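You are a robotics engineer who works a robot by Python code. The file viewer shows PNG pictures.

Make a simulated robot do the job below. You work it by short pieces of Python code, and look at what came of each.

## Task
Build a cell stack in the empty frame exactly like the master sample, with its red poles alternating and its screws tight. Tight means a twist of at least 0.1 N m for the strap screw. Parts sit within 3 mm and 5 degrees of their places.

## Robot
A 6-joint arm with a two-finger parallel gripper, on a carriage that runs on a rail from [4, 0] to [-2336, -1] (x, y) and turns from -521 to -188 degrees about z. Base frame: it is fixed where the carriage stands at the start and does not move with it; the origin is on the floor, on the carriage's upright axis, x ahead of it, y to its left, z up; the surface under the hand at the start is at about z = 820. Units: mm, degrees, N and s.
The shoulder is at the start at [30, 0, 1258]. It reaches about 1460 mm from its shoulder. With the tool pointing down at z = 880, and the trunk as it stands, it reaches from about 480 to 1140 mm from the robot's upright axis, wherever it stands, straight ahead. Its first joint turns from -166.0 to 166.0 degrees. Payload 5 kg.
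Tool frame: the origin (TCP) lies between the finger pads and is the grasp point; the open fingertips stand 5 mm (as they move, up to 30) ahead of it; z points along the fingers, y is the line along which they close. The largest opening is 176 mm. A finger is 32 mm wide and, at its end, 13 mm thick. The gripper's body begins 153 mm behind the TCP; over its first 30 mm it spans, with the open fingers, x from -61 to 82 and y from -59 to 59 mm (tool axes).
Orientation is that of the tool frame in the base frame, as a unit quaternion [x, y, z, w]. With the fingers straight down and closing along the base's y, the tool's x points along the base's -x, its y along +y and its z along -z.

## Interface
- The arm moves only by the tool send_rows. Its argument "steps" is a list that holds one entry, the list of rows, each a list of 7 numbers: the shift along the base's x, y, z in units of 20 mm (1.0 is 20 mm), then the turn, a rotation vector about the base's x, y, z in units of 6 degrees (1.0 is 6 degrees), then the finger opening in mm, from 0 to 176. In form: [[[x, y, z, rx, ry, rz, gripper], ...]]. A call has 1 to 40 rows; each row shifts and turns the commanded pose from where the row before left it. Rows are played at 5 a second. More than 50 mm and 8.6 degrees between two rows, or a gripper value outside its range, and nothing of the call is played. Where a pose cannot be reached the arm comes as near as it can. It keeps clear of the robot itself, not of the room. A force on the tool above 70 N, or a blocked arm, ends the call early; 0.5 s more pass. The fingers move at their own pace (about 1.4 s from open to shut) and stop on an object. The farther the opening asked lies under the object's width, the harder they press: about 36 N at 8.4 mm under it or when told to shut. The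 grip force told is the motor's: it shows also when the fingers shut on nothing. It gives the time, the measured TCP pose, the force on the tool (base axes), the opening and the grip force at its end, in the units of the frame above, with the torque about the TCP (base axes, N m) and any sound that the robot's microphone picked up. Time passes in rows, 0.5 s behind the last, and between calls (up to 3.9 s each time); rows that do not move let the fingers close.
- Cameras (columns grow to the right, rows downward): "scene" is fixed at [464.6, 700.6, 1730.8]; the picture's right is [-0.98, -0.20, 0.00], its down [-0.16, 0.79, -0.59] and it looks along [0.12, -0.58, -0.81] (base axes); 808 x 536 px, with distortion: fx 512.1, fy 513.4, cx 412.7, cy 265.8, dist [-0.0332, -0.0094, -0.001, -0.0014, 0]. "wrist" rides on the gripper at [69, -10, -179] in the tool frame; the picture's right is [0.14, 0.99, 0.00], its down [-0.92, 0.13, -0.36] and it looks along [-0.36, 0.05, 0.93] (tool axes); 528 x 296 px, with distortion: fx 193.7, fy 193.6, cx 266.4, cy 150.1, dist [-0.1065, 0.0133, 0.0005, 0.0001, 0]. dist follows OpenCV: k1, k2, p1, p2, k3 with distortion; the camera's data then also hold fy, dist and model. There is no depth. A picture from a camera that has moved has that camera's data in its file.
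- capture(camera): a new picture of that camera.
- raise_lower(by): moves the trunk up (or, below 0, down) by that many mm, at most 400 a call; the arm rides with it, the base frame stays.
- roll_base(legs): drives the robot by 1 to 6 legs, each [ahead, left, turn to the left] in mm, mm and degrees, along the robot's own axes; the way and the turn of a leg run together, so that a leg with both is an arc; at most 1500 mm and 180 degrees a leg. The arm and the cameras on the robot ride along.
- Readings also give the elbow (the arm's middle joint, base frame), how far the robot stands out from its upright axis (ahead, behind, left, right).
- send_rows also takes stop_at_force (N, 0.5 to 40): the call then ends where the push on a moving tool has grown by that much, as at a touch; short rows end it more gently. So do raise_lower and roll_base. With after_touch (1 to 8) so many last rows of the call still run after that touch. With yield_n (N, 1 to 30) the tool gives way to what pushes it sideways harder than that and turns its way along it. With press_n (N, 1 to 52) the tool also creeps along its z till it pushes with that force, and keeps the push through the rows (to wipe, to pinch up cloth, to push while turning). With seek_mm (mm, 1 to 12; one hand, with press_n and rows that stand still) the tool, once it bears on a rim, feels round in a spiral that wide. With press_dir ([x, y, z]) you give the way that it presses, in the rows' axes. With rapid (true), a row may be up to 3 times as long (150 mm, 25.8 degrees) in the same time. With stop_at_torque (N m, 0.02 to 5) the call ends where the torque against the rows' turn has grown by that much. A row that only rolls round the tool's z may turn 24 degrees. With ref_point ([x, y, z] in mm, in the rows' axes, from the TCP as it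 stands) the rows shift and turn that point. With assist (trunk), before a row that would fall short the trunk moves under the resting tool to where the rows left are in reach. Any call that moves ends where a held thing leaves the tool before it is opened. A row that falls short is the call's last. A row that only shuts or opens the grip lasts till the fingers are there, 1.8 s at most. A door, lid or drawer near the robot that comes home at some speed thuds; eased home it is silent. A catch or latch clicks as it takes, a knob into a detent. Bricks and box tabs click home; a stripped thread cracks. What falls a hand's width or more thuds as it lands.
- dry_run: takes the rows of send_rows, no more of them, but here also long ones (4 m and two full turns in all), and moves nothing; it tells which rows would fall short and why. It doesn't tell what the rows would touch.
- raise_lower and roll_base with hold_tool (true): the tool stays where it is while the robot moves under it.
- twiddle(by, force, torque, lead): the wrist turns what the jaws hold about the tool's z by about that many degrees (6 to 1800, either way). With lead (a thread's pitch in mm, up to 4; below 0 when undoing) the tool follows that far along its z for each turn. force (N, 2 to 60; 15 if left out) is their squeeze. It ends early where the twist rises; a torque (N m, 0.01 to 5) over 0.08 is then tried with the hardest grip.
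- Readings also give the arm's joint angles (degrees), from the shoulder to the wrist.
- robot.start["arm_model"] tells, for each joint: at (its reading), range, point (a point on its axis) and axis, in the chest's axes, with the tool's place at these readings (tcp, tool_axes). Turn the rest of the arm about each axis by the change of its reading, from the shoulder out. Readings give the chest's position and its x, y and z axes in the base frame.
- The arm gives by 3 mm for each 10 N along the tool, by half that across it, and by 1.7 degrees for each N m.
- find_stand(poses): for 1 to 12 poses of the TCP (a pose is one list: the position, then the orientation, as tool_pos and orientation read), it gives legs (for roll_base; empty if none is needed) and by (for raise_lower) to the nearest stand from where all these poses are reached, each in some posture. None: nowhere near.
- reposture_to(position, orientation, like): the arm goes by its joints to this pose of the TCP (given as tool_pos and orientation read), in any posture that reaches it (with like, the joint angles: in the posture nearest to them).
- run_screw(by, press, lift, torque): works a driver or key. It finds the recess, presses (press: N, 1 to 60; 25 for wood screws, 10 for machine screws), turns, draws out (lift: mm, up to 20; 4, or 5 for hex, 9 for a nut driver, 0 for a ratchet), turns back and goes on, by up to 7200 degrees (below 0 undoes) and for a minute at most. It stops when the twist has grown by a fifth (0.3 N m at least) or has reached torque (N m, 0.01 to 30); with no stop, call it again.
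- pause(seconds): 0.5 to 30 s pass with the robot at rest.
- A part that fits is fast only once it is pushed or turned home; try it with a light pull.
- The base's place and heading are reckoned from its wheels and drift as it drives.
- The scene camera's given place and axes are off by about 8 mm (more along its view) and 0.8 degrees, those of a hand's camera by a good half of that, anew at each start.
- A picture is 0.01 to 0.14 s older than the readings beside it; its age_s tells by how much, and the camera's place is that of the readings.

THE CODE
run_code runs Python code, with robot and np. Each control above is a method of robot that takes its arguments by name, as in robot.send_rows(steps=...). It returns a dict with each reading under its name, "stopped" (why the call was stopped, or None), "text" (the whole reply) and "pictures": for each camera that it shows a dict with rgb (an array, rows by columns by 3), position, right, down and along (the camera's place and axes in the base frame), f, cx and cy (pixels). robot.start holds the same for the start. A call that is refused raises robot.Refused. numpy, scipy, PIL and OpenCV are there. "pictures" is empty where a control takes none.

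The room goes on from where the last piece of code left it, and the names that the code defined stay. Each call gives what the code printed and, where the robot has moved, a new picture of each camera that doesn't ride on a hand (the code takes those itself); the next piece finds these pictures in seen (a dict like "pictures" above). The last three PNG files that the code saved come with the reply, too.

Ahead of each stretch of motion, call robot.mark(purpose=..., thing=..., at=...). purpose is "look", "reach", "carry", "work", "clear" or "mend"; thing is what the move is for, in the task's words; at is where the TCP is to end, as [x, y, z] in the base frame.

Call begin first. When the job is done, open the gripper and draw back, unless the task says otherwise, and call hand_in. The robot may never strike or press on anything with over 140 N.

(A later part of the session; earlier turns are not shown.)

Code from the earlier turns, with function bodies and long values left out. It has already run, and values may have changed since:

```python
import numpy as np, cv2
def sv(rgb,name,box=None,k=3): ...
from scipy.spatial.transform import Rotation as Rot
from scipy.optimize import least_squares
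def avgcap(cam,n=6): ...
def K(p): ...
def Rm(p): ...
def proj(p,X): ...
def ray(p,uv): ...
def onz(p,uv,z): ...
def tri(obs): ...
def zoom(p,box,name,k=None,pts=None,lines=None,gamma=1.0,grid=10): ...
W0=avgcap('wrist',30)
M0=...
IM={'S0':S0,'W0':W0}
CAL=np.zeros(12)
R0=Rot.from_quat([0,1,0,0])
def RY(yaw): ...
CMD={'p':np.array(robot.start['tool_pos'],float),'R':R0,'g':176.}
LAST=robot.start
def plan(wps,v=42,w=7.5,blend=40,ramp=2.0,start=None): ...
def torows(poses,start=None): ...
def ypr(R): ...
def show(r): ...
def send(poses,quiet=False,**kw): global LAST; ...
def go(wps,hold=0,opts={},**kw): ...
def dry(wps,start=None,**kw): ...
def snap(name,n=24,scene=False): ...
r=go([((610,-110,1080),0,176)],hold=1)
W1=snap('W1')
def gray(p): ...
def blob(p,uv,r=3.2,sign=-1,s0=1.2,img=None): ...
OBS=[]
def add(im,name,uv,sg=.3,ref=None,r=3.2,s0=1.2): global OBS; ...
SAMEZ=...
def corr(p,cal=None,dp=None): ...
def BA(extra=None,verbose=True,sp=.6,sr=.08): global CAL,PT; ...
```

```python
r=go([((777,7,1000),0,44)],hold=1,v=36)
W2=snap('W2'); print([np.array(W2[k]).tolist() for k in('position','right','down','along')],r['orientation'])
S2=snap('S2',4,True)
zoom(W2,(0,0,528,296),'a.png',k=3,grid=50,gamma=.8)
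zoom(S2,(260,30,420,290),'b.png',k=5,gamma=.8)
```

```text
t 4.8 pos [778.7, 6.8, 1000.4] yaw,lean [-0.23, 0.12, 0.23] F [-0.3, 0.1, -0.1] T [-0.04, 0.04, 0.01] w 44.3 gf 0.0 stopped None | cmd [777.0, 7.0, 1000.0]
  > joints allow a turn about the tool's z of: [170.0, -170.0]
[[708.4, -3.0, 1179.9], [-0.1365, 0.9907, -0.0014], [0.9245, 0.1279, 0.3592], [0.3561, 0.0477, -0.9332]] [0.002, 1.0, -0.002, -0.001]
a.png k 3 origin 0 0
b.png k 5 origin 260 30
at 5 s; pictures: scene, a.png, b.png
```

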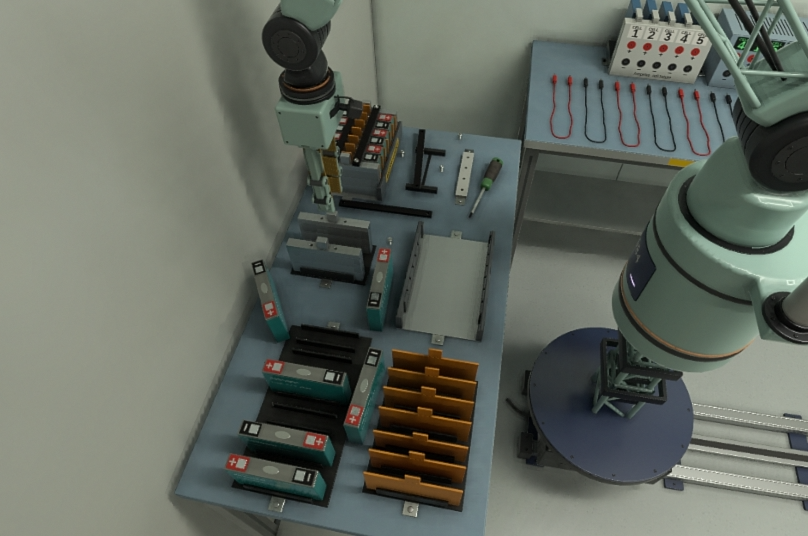

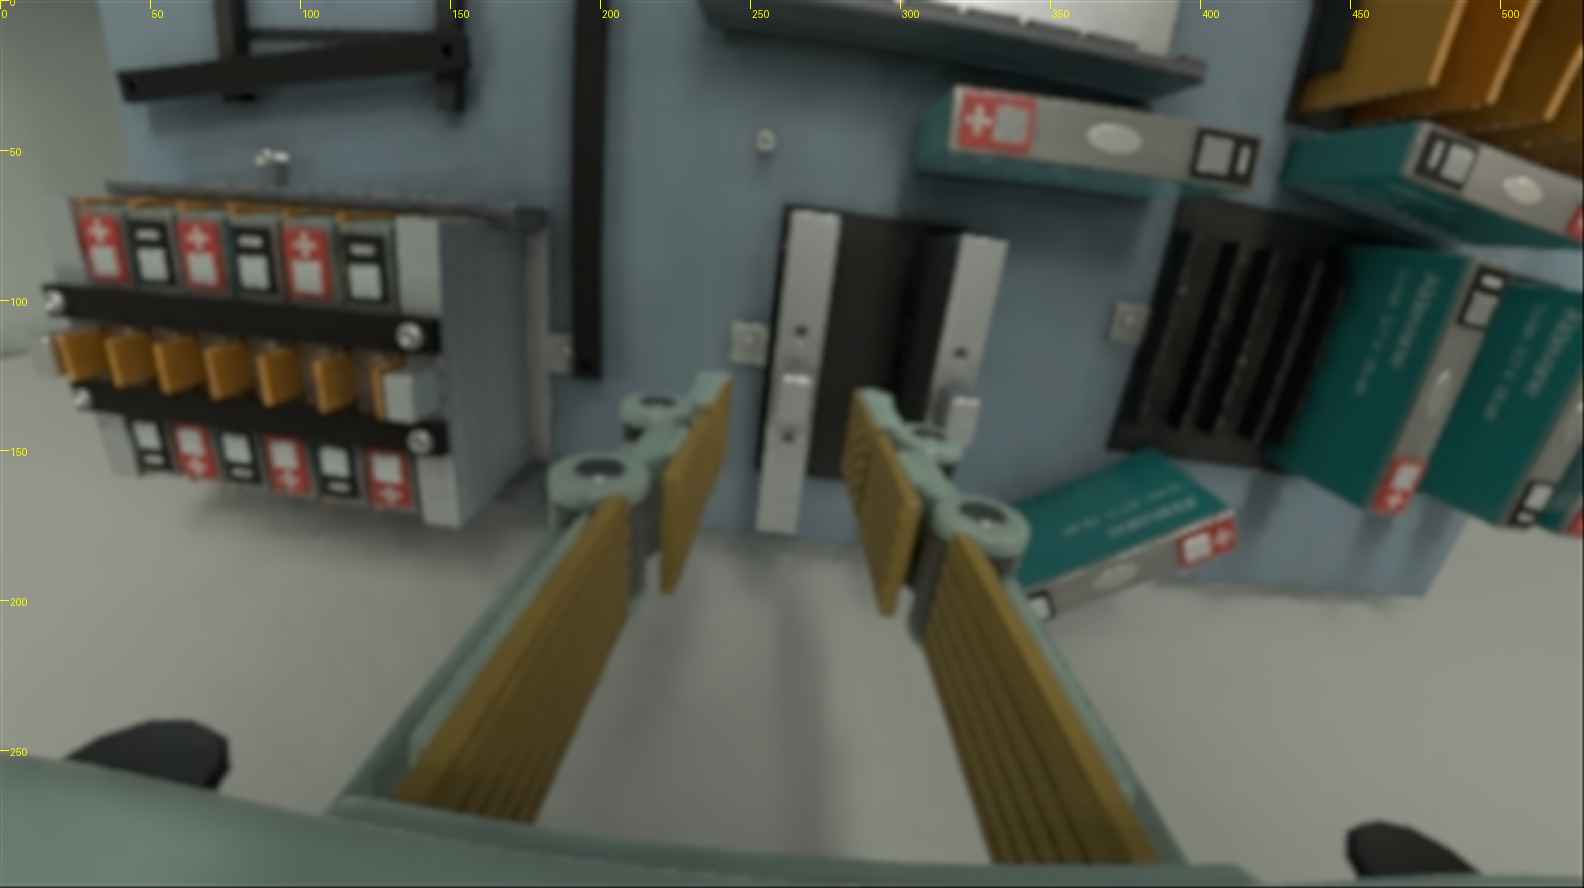

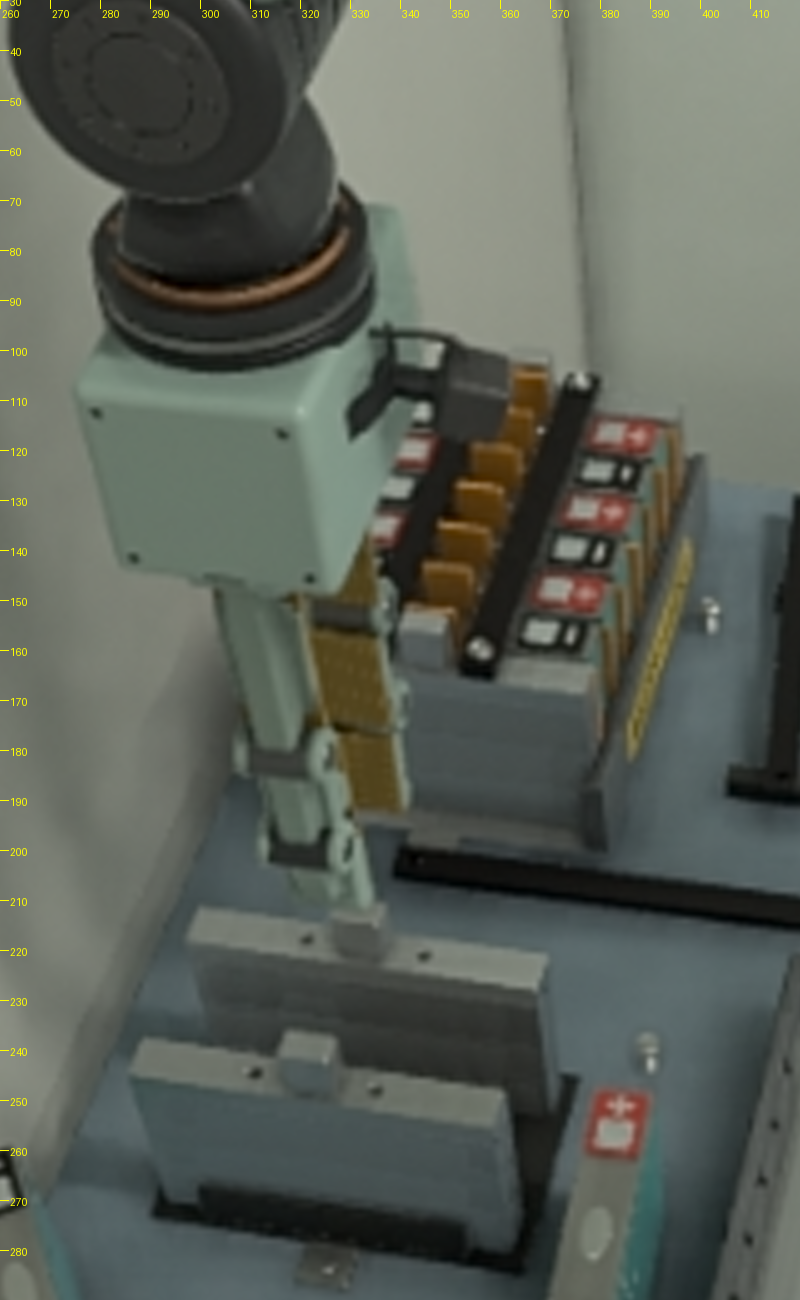

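```python
W0['cmd']=(np.array([590.3,-336.4,1178.5]),R0);W1['cmd']=(np.array([610,-110,1080.]),R0);W2['cmd']=(np.array([777,7,1000.]),R0)
zoom(W2,(195,60,345,215),'a.png',k=8,gamma=.8)
zoom(W2,(5,40,205,185),'b.png',k=7,gamma=.8)
zoom(W2,(235,0,435,110),'c.png',k=7,gamma=.8)
```

```text
a.png k 8 origin 195 60
b.png k 7 origin 5 40
c.png k 7 origin 235 0
at 5 s; pictures: a.png, b.png, c.png
```

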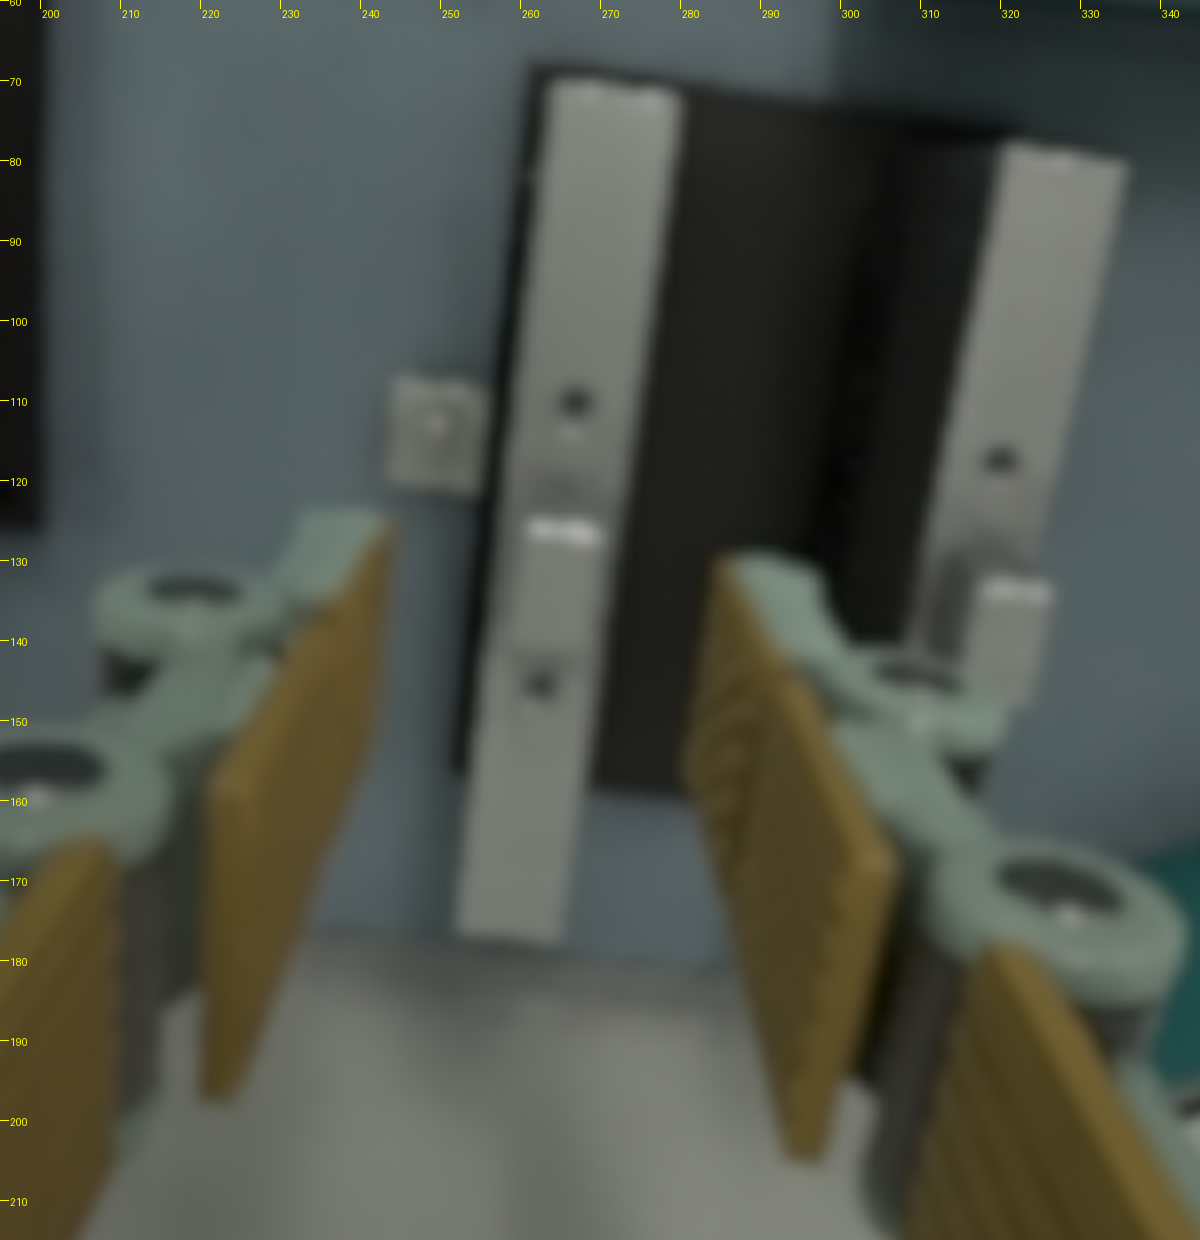

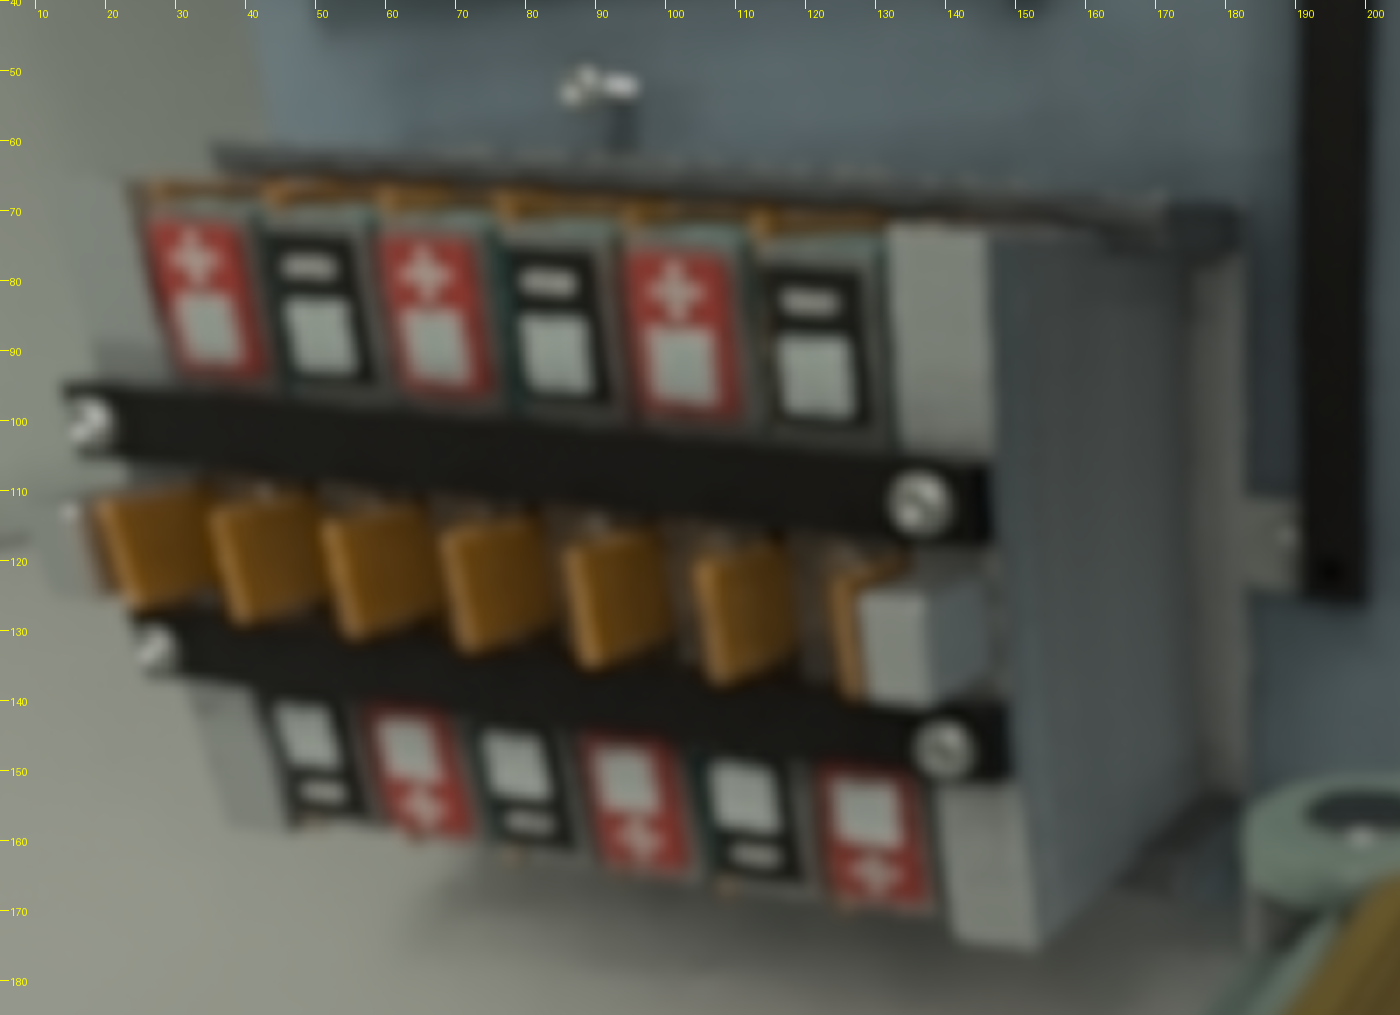

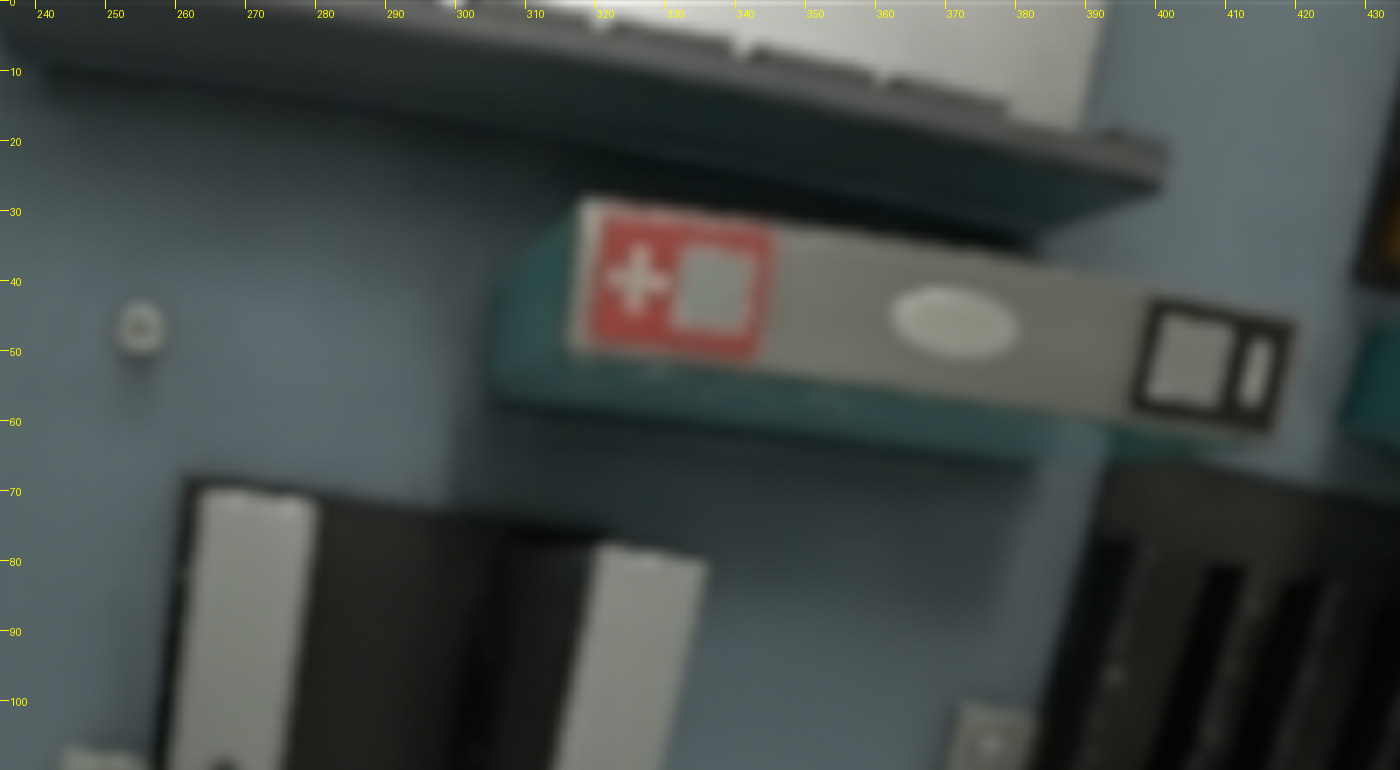

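```python
add('W2','eA1',(266.8,110.3),.12,-1,3,1.3);add('W2','eA2',(262.5,145.4),.15,-1,2.8,1.3);add('W2','eB1',(320,117.5),.12,-1,3,1.3)
def sqc(p,uv,r,thr=None,sign=1):
    # centroid of a bright patch by half-level threshold on an upsampled picture
    g=p['rgbf'].astype(np.float32).min(2)*sign; k=8; n=int(2*r*k)
    M=np.array([[1/k,0,uv[0]-r],[0,1/k,uv[1]-r]])
    im=cv2.warpAffine(g,M,(n+1,n+1),flags=cv2.INTER_CUBIC|cv2.WARP_INVERSE_MAP)
    c=n//2; hi=im[c-6:c+7,c-6:c+7].mean(); lo=np.percentile(im,12)
    m=(im>lo+(hi-lo)*(thr or .62)).astype(np.uint8); m=cv2.morphologyEx(m,cv2.MORPH_OPEN,cv2.getStructuringElement(cv2.MORPH_ELLIPSE,(int(r*k*.45)|1,)*2))
    nl,lab=cv2.connectedComponents(m); ys,xs=np.nonzero(lab==lab[c,c])
    return np.array([xs.mean()/k+uv[0]-r,ys.mean()/k+uv[1]-r])
T2=dict(p1=(35,87),p2=(50.8,88.2),p3=(67.3,89.3),p4=(84.6,90.7),p5=(102.6,92.3),p6=(121.6,93.8),q1=(49,145),q2=(63.4,147),q3=(78.8,149.3),q4=(94.7,151.4),q5=(111.4,153.7),q6=(128.8,156.2))
for k,uv in T2.items():
    n=sqc(W2,uv,8); print(k,np.round(n-uv,2),end=';'); add('W2',k,n if np.hypot(*(n-uv))<.8 else uv,.25)
add('W2','ms2',(136.2,111.8),.3);add('W2','ms1',(17.2,100.2),.5);add('W2','ms4',(139.8,146.8),.3);add('S0','ms4',(334.4,157.2),.4);add('W2','ms3',(27.2,132.8),.5);add('S0','ms3',(356.2,103.8),.5)
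add('W2','cA',(371.2,46),.3);add('W2','scrD',(255.1,46.7),.3);add('W2','scrC',(87.3,52.2),.6)
add('W2','cAp',(336.8,41.3),.3);add('S0','cAp',(382.9,256.4),.25);add('W2','cAm',(404.9,51.6),.3);add('S0','cAm',(374.8,296),.25);add('W1','cAm',(403.5,153.5),.5)
add('W2','etab',(249.4,114.3),.4);add('W1','etab',(290.7,178),.5)
add('W2','st2b',(195,121.5),.4);add('S0','st2b',(342.8,201.6),.4)
add('W2','eAt',(264.5,133.8),.5);add('S0','eAt',(331.6,212),.4);add('W1','eAt',(311.7,207.3),.5)
add('W2','eBt',(320.8,140),.5);add('S0','eBt',(321.7,239.2),.4);add('W1','eBt',(345.6,210.5),.5)
add('W2','mt',(132.8,132.3),.5);add('S0','mt',(345,153.8),.4);add('W1','mt',(222.9,206.6),.5)
add('W2','msp6',(106,128.5),.6);add('S0','msp6',(349.6,143.2),.4);add('W1','msp6',(202.6,203.3),.8)
add('W2','msp6c',(113,71),.7);add('S0','msp6c',(383.8,147.5),.7)
SAMEZ[1]=['ms1','ms2','ms3','ms4'];SAMEZ+=[['eAt','eBt'],['cAp','cAm']]
# mount in tool frame from the readings
def mount(p):
    tp,tR=p['cmd']; return tR.inv().apply(p['position']-tp), Rot.from_matrix((tR.inv().as_matrix()@Rm(p).T))
for p in (W0,W1,W2): a,b=mount(p); print(a,np.round(np.degrees(b.as_rotvec()),2).tolist())
MR=Rot.concatenate([mount(p)[1] for p in (W0,W1,W2)]).mean(); MP=np.array([69,-10,-179.])
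def toolcam(cal=None):
    R=MR.as_matrix().T
    return corr(dict(W0,position=MP,right=R[0],down=R[1],along=R[2],dp=None),cal)
TIPS=[(176.1,[(175.5,123),(176,153),(352,145.5),(343.5,172.5)]),(44.3,[(244,124.5),(242,151.5),(284.5,129.7),(280,156.5)])]
def tipres(cal,P=None):
    tc=toolcam(cal); out=[]
    for w,uv in TIPS:
        def f(x): return (proj(tc,[[x[1],-w/2,x[0]],[-x[1],-w/2,x[0]],[x[1],w/2,x[0]],[-x[1],w/2,x[0]]])-uv).ravel()
        x=np.array([20,16.])
        for i in range(3):
            r0=f(x);J=np.stack([(f(x+e*.01)-r0)/.01 for e in np.eye(2)],1); x=x-np.linalg.lstsq(J,r0,rcond=None)[0]
        out+=list(f(x)/.6)
        if w>170: out.append((x[0]-5)/1.)
        if P is None: print(w,x,f(x))
    return out
tipres(CAL)
BA(tipres); tipres(CAL);
```

```text
p1 [-0.4 -0.6];p2 [-0.1 -0.5];p3 [-0.2 -0.5];p4 [-0.2 -0.4];p5 [-0.2 -0.5];p6 [-0.1 -0.3];q1 [-0.1  0.3];q2 [0.1 0.6];q3 [-0.1  0.4];q4 [-0.1  0.6];q5 [-0.2  0.3];q6 [0.1 0.3];[  67.5   -9.8 -179.8] [-17.46, -15.16, 81.11]
[  68.4   -9.7 -179.8] [-17.39, -15.21, 81.01]
[  68.6  -10.  -179.9] [-17.24, -15.15, 81.15]
176.1 [ 4.4 15.7] [ 1.7  0.3  2.  -0.   0.9  0.8  0.8  1.2]
44.3 [31.5 16.1] [ 2.9  0.1  2.1  0.2  2.2  0.2  1.9 -0. ]
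cal [-4.56, -5.51, 3.5, 0.24, 0.38, 0.84, 4.02, -0.57, 3.99, -0.08, 0.02, 0.3] 
sd [2.9, 2.73, 2.72, 0.13, 0.15, 0.14, 0.48, 0.64, 1.02, 0.14, 0.1, 0.12] cost 63.85416943815742 202
W0 [-0.18, 0.36, -0.1, -0.07, -0.0, -0.01]
W1 [0.09, -0.61, 0.47, 0.06, -0.07, -0.02]
W2 [0.16, 0.13, -0.35, 0.0, 0.07, 0.03]
cA [648.6 133.2 904.4] [0.9 1.  1.7] []
cAm [646.2 180.8 908.1] [1.  1.1 1.5] []
cAp [652.2  84.6 908.2] [0.9 0.9 1.5] []
dhole [ 447.7 -314.5  848.3] [1.1 1.1 2. ] []
dtip [ 495.6 -132.5  822.1] [1.1 1.1 2.3] []
eA1 [752.7   8.4 909.9] [0.8 0.7 1.5] [('W1', [0.0, -0.3])]
eA2 [804.1   8.9 910. ] [0.9 0.7 1.5] []
eAt [778.7   8.9 933.7] [1.  0.9 1.6] []
eB1 [752.5  83.5 909.9] [0.9 0.8 1.5] []
eBt [777.6  83.7 933.7] [1.  1.  1.6] []
etab [779.6 -20.5 815.4] [1.6 1.  4.2] []
ft1 [518.9 -75.4 821.8] [1.1 1.1 2. ] []
ft2 [517.4 203.2 821.8] [1.2 1.4 2. ] []
h1 [ 525.5 -335.6  827.4] [1.  0.9 1.7] []
h2 [ 525.5 -295.3  827.4] [1.  0.8 1.7] []
h3 [ 525.3 -255.2  827.4] [0.9 0.8 1.7] []
h4 [ 524.9 -215.1  827.5] [0.9 0.7 1.7] []
ms1 [ 774.7 -378.1  920.7] [1.2 1.4 1.6] []
ms2 [ 773.6 -171.3  920.7] [0.9 0.8 1.6] []
ms3 [ 827.3 -377.1  920.7] [1.4 1.7 1.6] []
ms4 [ 825.8 -170.7  920.7] [1.1 0.9 1.6] []
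msp6 [ 799.4 -212.9  931.6] [1.4 2.1 2.6] []
msp6c [ 718.9 -167.   964.7] [ 1.3  9.9 12.1] [('S0', [-6.4, 1.6])]
mt [ 798.9 -169.8  935. ] [1.2 1.2 2.1] []
p1 [ 752.7 -350.6  911.6] [1.1 0.9 1.5] []
p2 [ 752.6 -320.   911.5] [1.  0.9 1.5] []
p3 [ 752.4 -289.7  911.5] [1.  0.8 1.5] [('S0', [0.6, -0.0])]
p4 [ 752.2 -258.8  911.6] [0.9 0.7 1.5] []
p5 [ 752.1 -228.5  911.6] [0.9 0.7 1.5] []
p6 [ 751.9 -198.   911.6] [0.9 0.6 1.5] []
q1 [ 849.2 -350.2  911.5] [1.2 1.  1.5] []
q2 [ 849.4 -319.7  911.5] [1.2 0.9 1.5] []
q3 [ 849.1 -289.1  911.5] [1.2 0.9 1.5] []
q4 [ 848.9 -258.8  911.6] [1.1 0.8 1.5] []
q5 [ 848.8 -228.2  911.6] [1.1 0.8 1.5] []
q6 [ 848.6 -197.6  911.5] [1.1 0.7 1.5] []
scrA [ 558.1 -417.4  831.5] [1.5 1.5 1.9] []
scrB [ 585.6 -281.9  831.5] [1.2 1.1 1.9] []
scrC [ 696.3 -321.4  831.5] [1.3 1.3 1.9] []
scrD [664.5 -22.9 831.5] [0.9 0.8 1.9] []
sl1 [442.1   3.3 864.1] [1.6 1.9 1.9] []
sl2 [442.   33.9 864.1] [1.6 1.9 1.9] []
sl3 [442.   64.3 864.1] [1.6 1.9 1.9] []
sl4 [441.4  94.4 864.1] [1.6 1.9 1.9] []
sl5 [441.4 124.7 864.1] [1.6 1.9 1.9] []
st1a [ 659.4 -402.9  838. ] [1.4 1.8 2.9] []
st1b [ 635.3 -198.1  837.2] [1.2 1.4 2.6] []
st2a [ 595.6 -126.7  821.8] [1.1 1.  2.3] []
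st2b [ 802.1 -118.3  829.9] [1.4 1.6 3.2] []
176.1 [ 4.9 15.7] [-0.7 -0.  -0.2 -0.3 -0.6  0.  -0.5  0.4]
44.3 [30.5 16. ] [ 0.8  0.   0.2  0.1  0.6  0.1  0.5 -0.1]
at 5 s; pictures: none, as the robot has not moved
```

```python
OBS=[o for o in OBS if o[1]!='msp6c']
from scipy.ndimage import map_coordinates, gaussian_filter1d
def edgepts(p,A,B,rng=2.0,n=None,pol=0,ch=None,minc=3):
    pc=corr(p); a,b=proj(pc,[A,B]); L=np.hypot(*(b-a)); n=n or max(2,int(L/3))
    img=p['rgbf']; out=[]
    offs=np.arange(-rng-1,rng+1.01,.125)
    for t in (np.arange(n)+.5)/n:
        X=A+(B-A)*t; u,u2=proj(pc,[X,X+(B-A)*.01]); d=(u2-u)/np.hypot(*(u2-u)); nn=np.array([-d[1],d[0]])
        if not(3<u[0]<img.shape[1]-4 and 3<u[1]<img.shape[0]-4): continue
        al=np.linspace(-1,1,3)*min(1.2,L/n/2)
        q=u+offs[:,None,None]*nn+al[None,:,None]*d
        if 'spl' not in p:
            from scipy.ndimage import spline_filter
            p['spl']=[spline_filter(img[...,c].astype(float),3) for c in range(3)]
        pr=np.stack([map_coordinates(p['spl'][c],[q[...,1],q[...,0]],order=3,prefilter=False).mean(1) for c in range(3)],1)
        g=gaussian_filter1d(pr,3,axis=0,order=1,mode='nearest')*8
        if ch is not None: m=np.abs(g@np.array(ch,float)) if pol==0 else pol*(g@np.array(ch,float))
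        else: m=np.linalg.norm(g,axis=1)/1.73 if pol==0 else pol*g.mean(1)
        i=8+np.argmax(m[8:-8])
        if i<=8 or i>=len(m)-9 or m[i]<minc: continue
        o=offs[i]+.125*.5*(m[i-1]-m[i+1])/(m[i-1]-2*m[i]+m[i+1]-1e-9)
        out.append((t,u+o*nn,nn,m[i]))
    return out
def fit(model,x0,sig,rngs=(2.5,1.5,1.2),verbose=True):
    # model(x)-> list of (image name, A, B, options)
    names=list(x0); x=np.array([x0[k] for k in names],float); xp=x.copy(); sg=np.array([sig.get(k,1e-3) for k in names])
    for rng in rngs:
        segs=model(dict(zip(names,x))); E=[edgepts(IM[s[0]],np.array(s[1],float),np.array(s[2],float),rng,**(s[3] if len(s)>3 else {})) for s in segs]
        cams={s[0]:corr(IM[s[0]]) for s in segs}
        E=[(np.array([e[0] for e in es]),np.array([e[1] for e in es]),np.array([e[2] for e in es])) if es else None for es in E]
        def res(x):
            out=[]
            for s,e in zip(model(dict(zip(names,x))),E):
                if e is None: out.append(np.zeros(0)); continue
                A=np.array(s[1],float);B=np.array(s[2],float); out.append(((proj(cams[s[0]],A+(B-A)*e[0][:,None])-e[1])*e[2]).sum(1))
            return out
        f=lambda x: np.concatenate([r/.25/np.sqrt(max(1,len(r)/4)) for r in res(x)]+[(x-xp)/sg])
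        s=least_squares(f,x,loss='soft_l1',f_scale=1,x_scale=np.minimum(sg,1),diff_step=None); x=s.x
    sd=np.sqrt(np.diag(np.linalg.inv(s.jac.T@s.jac)))
    if verbose:
        print({k:(round(float(a),2),round(float(b),2)) for k,a,b in zip(names,x,sd) if k in sig})
        if verbose>1: print([(sg_[0],len(r),round(float(np.median(r)),2)) if len(r) else (sg_[0],0) for sg_,r in zip(segs,res(x))])
    return dict(zip(names,x))
def loc(x,pts):
    c,s=np.cos(np.radians(x['yaw'])),np.sin(np.radians(x['yaw'])); P=np.atleast_2d(np.array(pts,float))
    return np.c_[x['x']+c*P[:,0]-s*P[:,1],x['y']+s*P[:,0]+c*P[:,1],x['z']+P[:,2]]
def drawm(model,x,im,box,name,**kw):
    pc=corr(IM[im]); zoom(IM[im],box,name,lines=[proj(pc,np.linspace(s[1],s[2],8)) for s in model(x) if s[0]==im],**kw)
def plate_model(ims):
    def m(x):
        L,T=x['L'],x['T'];out=[]
        for im in ims:
            for a,b in [((-L+3,-T),(-16,-T)),((30,-T),(L-3,-T)),((-L+3,T),(-16,T)),((30,T),(L-3,T)),((-L,-T+2),(-L,T-2)),((L,-T+2),(L,T-2))]:
                out.append((im,*loc(x,[(*a,0),(*b,0)])))
        return out
    return m
sg=dict(x=3,y=3,z=3,yaw=2,L=3,T=2)
for ims in (['W2'],['S0'],['W2','S0','W1']):
    EA=fit(plate_model(ims),dict(x=778.5,y=8.7,z=910,yaw=.4,L=77.5,T=10),sg if len(ims)>1 else dict(sg,z=.01),verbose=2)
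EB=fit(plate_model(['S0']),dict(x=778,y=83.7,z=EA['z'],yaw=.4,L=77.5,T=10),dict(sg,z=.01),verbose=2)
drawm(plate_model(['W2']),EA,'W2',(235,60,345,190),'a.png',gamma=.8)
```

```text
{'x': (778.84, 0.16), 'y': (8.53, 0.1), 'z': (910.0, 0.01), 'yaw': (0.24, 0.11), 'L': (78.44, 0.16), 'T': (10.65, 0.1)}
[('W2', 15, -0.11), ('W2', 9, 0.21), ('W2', 14, 0.1), ('W2', 9, -0.2), ('W2', 4, -0.01), ('W2', 3, -0.03)]
{'x': (778.6, 0.28), 'y': (8.43, 0.18), 'z': (910.0, 0.01), 'yaw': (0.37, 0.2), 'L': (77.9, 0.28), 'T': (10.05, 0.18)}
[('S0', 8, -0.02), ('S0', 6, 0.02), ('S0', 9, 0.01), ('S0', 6, -0.0), ('S0', 2, 0.0), ('S0', 2, -0.0)]
{'x': (778.63, 0.16), 'y': (8.6, 0.08), 'z': (910.29, 0.22), 'yaw': (0.24, 0.09), 'L': (78.26, 0.16), 'T': (10.57, 0.08)}
[('W2', 15, -0.22), ('W2', 9, 0.12), ('W2', 14, 0.09), ('W2', 9, -0.2), ('W2', 4, -0.04), ('W2', 3, -0.16), ('S0', 9, 0.19), ('S0', 6, 0.27), ('S0', 9, -0.17), ('S0', 6, -0.12), ('S0', 2, -0.11), ('S0', 2, 0.23), ('W1', 8, -0.04), ('W1', 5, -0.09), ('W1', 8, 0.34), ('W1', 5, -0.04), ('W1', 2, 0.43), ('W1', 2, 0.08)]
{'x': (778.32, 0.3), 'y': (83.58, 0.17), 'z': (910.29, 0.01), 'yaw': (0.37, 0.19), 'L': (77.75, 0.3), 'T': (10.19, 0.17)}
[('S0', 9, 0.01), ('S0', 6, 0.01), ('S0', 9, -0.04), ('S0', 7, 0.05), ('S0', 2, 0.0), ('S0', 2, -0.0)]
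a.png k 8 origin 235 60
at 5 s; pictures: a.png
```

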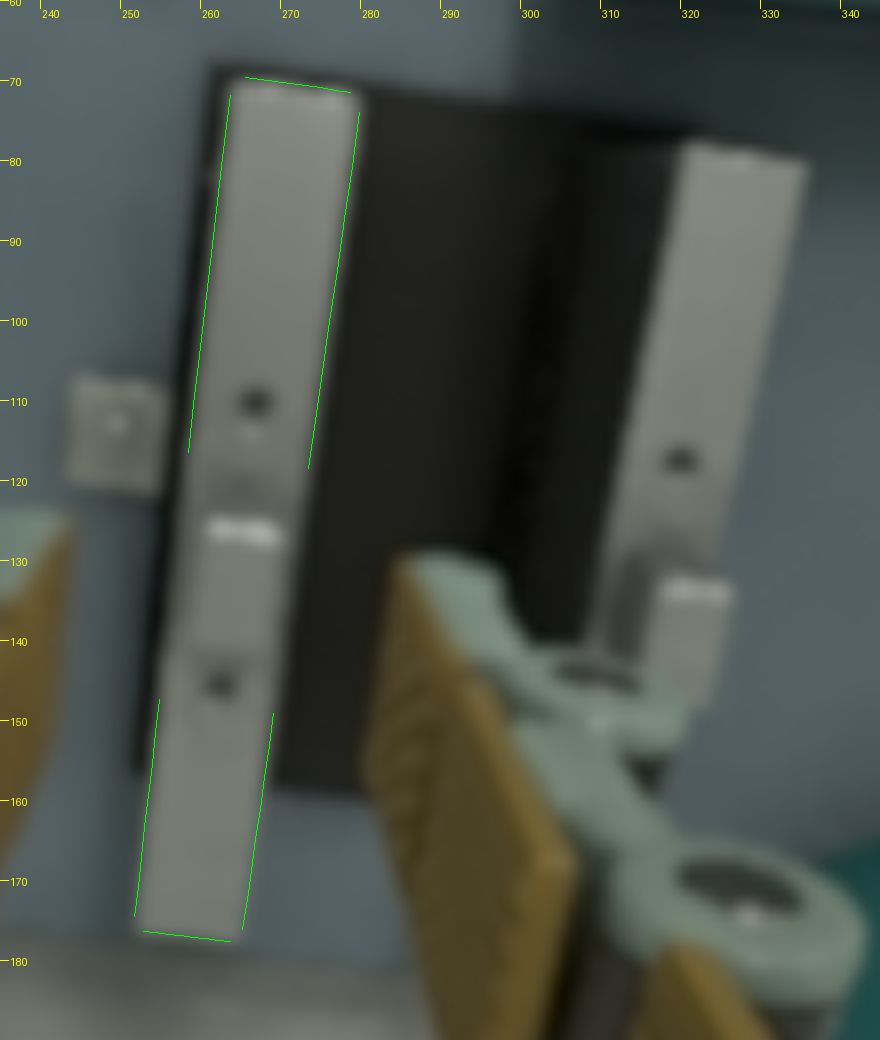

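```python
OFF=np.array([.9,.15,.8])  # reading minus command
def grip(g,n=1,**kw):
    return send([(CMD['p'].copy(),CMD['R'],g)]*n,**kw)
r=go([(np.array([778.6,8.6,945])-OFF,.3,34)],v=20,opts=dict(stop_at_force=8))
r=grip(0,3)
W3=snap('W3'); W3['cmd']=(CMD['p'].copy(),CMD['R']); print(W3['position'],mount(W3)[0])
S3=snap('S3',4,True)
zoom(W3,(150,30,400,260),'a.png',k=5,gamma=.8)
zoom(S3,(270,130,400,290),'b.png',k=7,gamma=.8)
```

```text
t 7.6 pos [778.6, 9.7, 943.2] yaw,lean [0.34, 0.23, 0.12] F [-0.1, 0.3, 0.4] T [0.04, 0.03, 0.01] w 34.2 gf 0.0 stopped None | cmd [777.7, 8.4, 944.2]
  > joints allow a turn about the tool's z of: [170.0, -170.0]
t 8.8 pos [778.8, 9.7, 942.8] yaw,lean [0.34, 0.23, 0.12] F [-0.4, -0.5, -0.1] T [0.06, 0.06, -0.02] w 13.8 gf 36.0 stopped None | cmd [777.7, 8.4, 944.2]
  > mean force: [0.01, 0.01, 0.07]
  > joints allow a turn about the tool's z of: [170.0, -170.0]
[ 710.8   -0.6 1121.7] [  66.9   -8.7 -177.5]
a.png k 5 origin 150 30
b.png k 7 origin 270 130
at 9 s; pictures: scene, a.png, b.png
```

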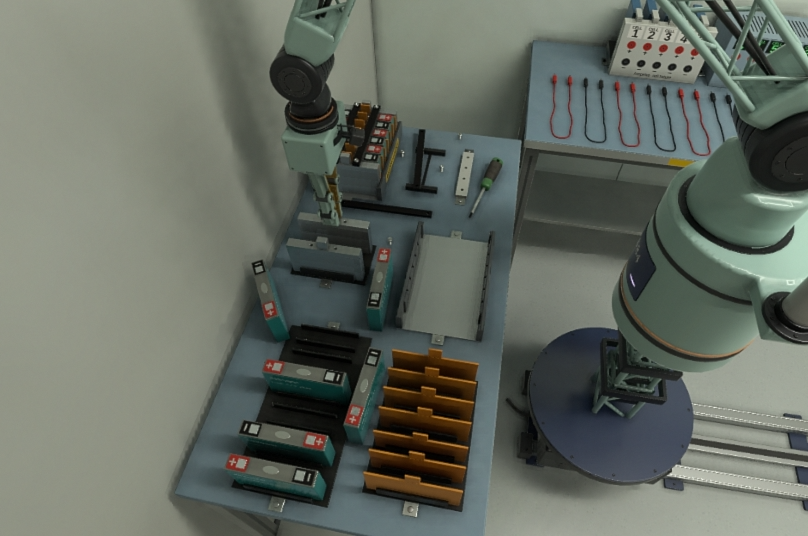

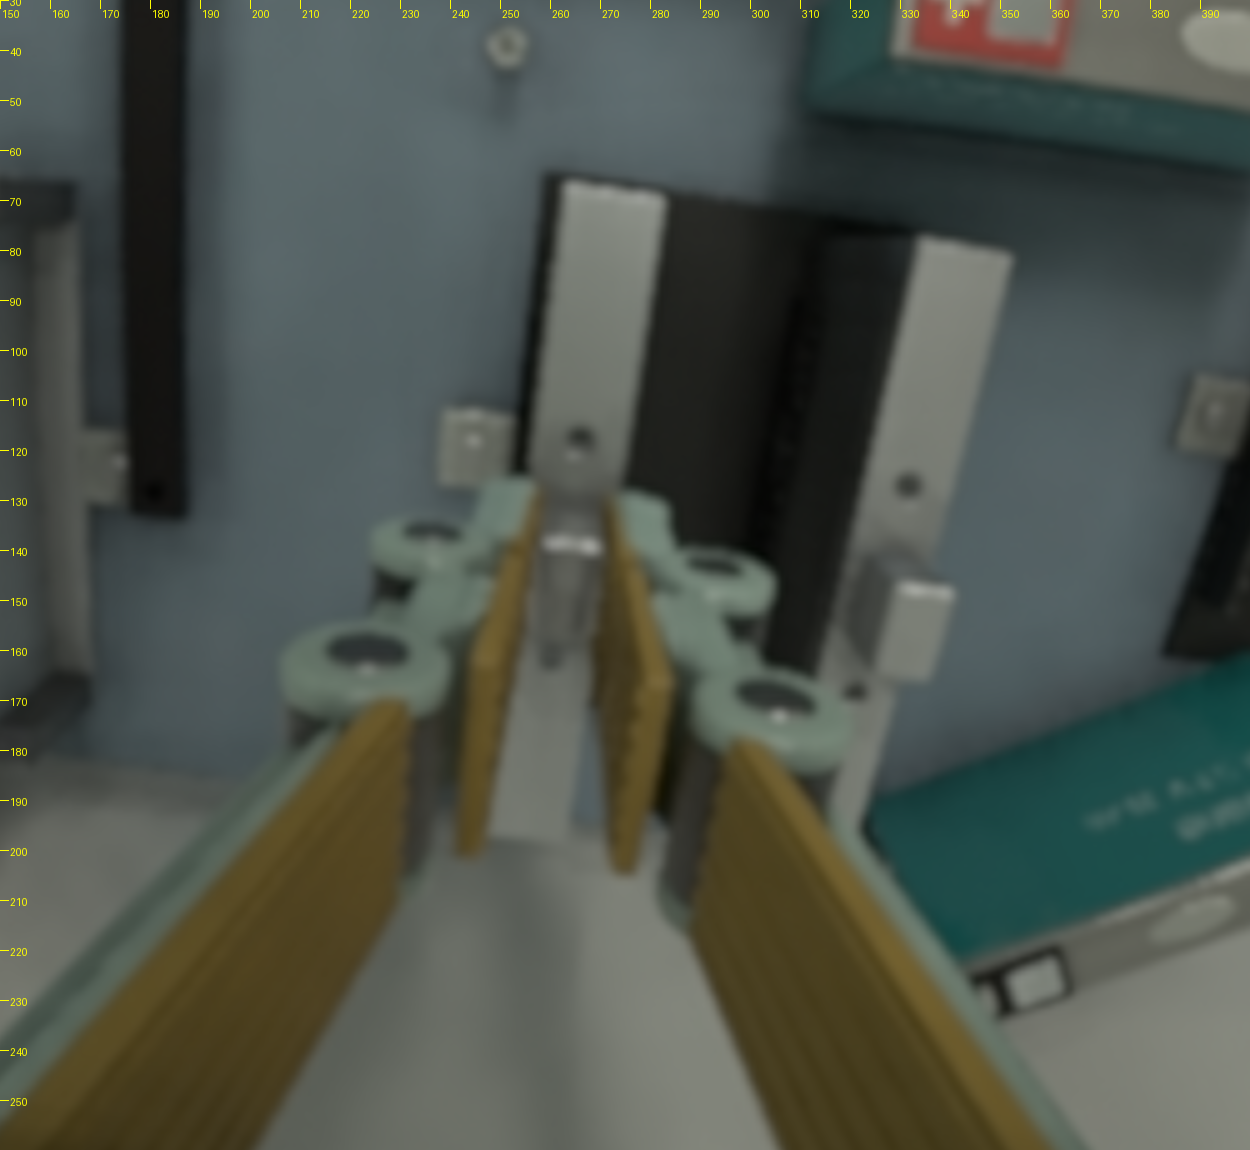

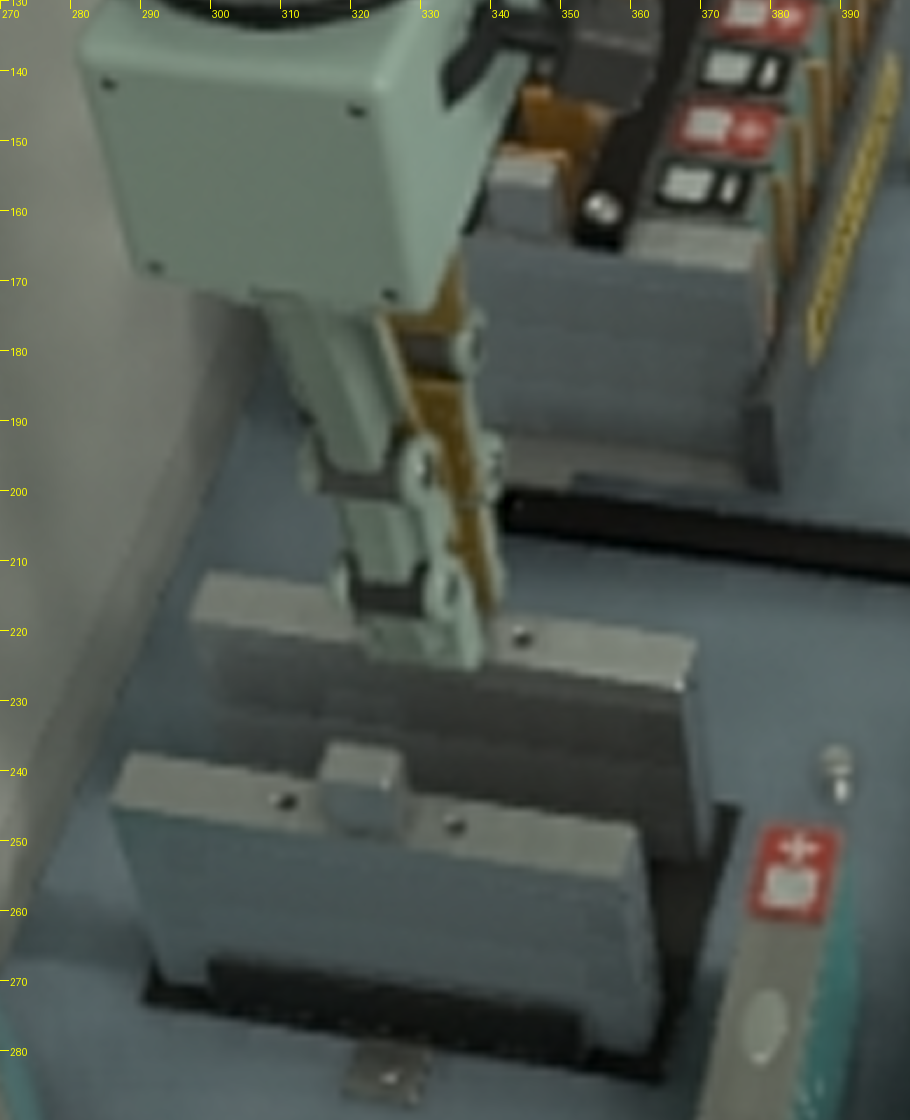

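```python
robot.mark(purpose='carry',thing='end plate',at=[518,-39,945])
p=CMD['p']
r=go([(p+[0,0,85],None,0,45,30),((517.7,-39.5,1029),.3,0,20),((517.7,-39.5,1012),.3,0,0,20)],hold=3,v=38)
W4=snap('W4',32); W4['cmd']=(CMD['p'].copy(),CMD['R']); print(W4['position'],mount(W4)[0])
S4=snap('S4',4,True)
zoom(W4,(0,0,528,296),'a.png',k=3,grid=50,gamma=.8)
zoom(W4,(235,40,445,210),'b.png',k=7,gamma=.8)
zoom(S4,(390,100,520,290),'c.png',k=7,gamma=.8)
```

```text
t 12.1 pos [519.4, -38.9, 1010.9] yaw,lean [0.46, -0.0, 0.11] F [0.4, -0.4, -6.8] T [0.0, 0.05, -0.02] w 13.8 gf 35.7 stopped None | cmd [517.7, -39.5, 1012.0]
  > mean force: [0.32, 0.1, -7.25]
  > joints allow a turn about the tool's z of: [180.0, -170.0]
[ 451.   -49.3 1190.5] [  66.8   -9.5 -178.5]
a.png k 3 origin 0 0
b.png k 7 origin 235 40
c.png k 7 origin 390 100
at 12 s; pictures: scene, a.png, b.png, c.png
```

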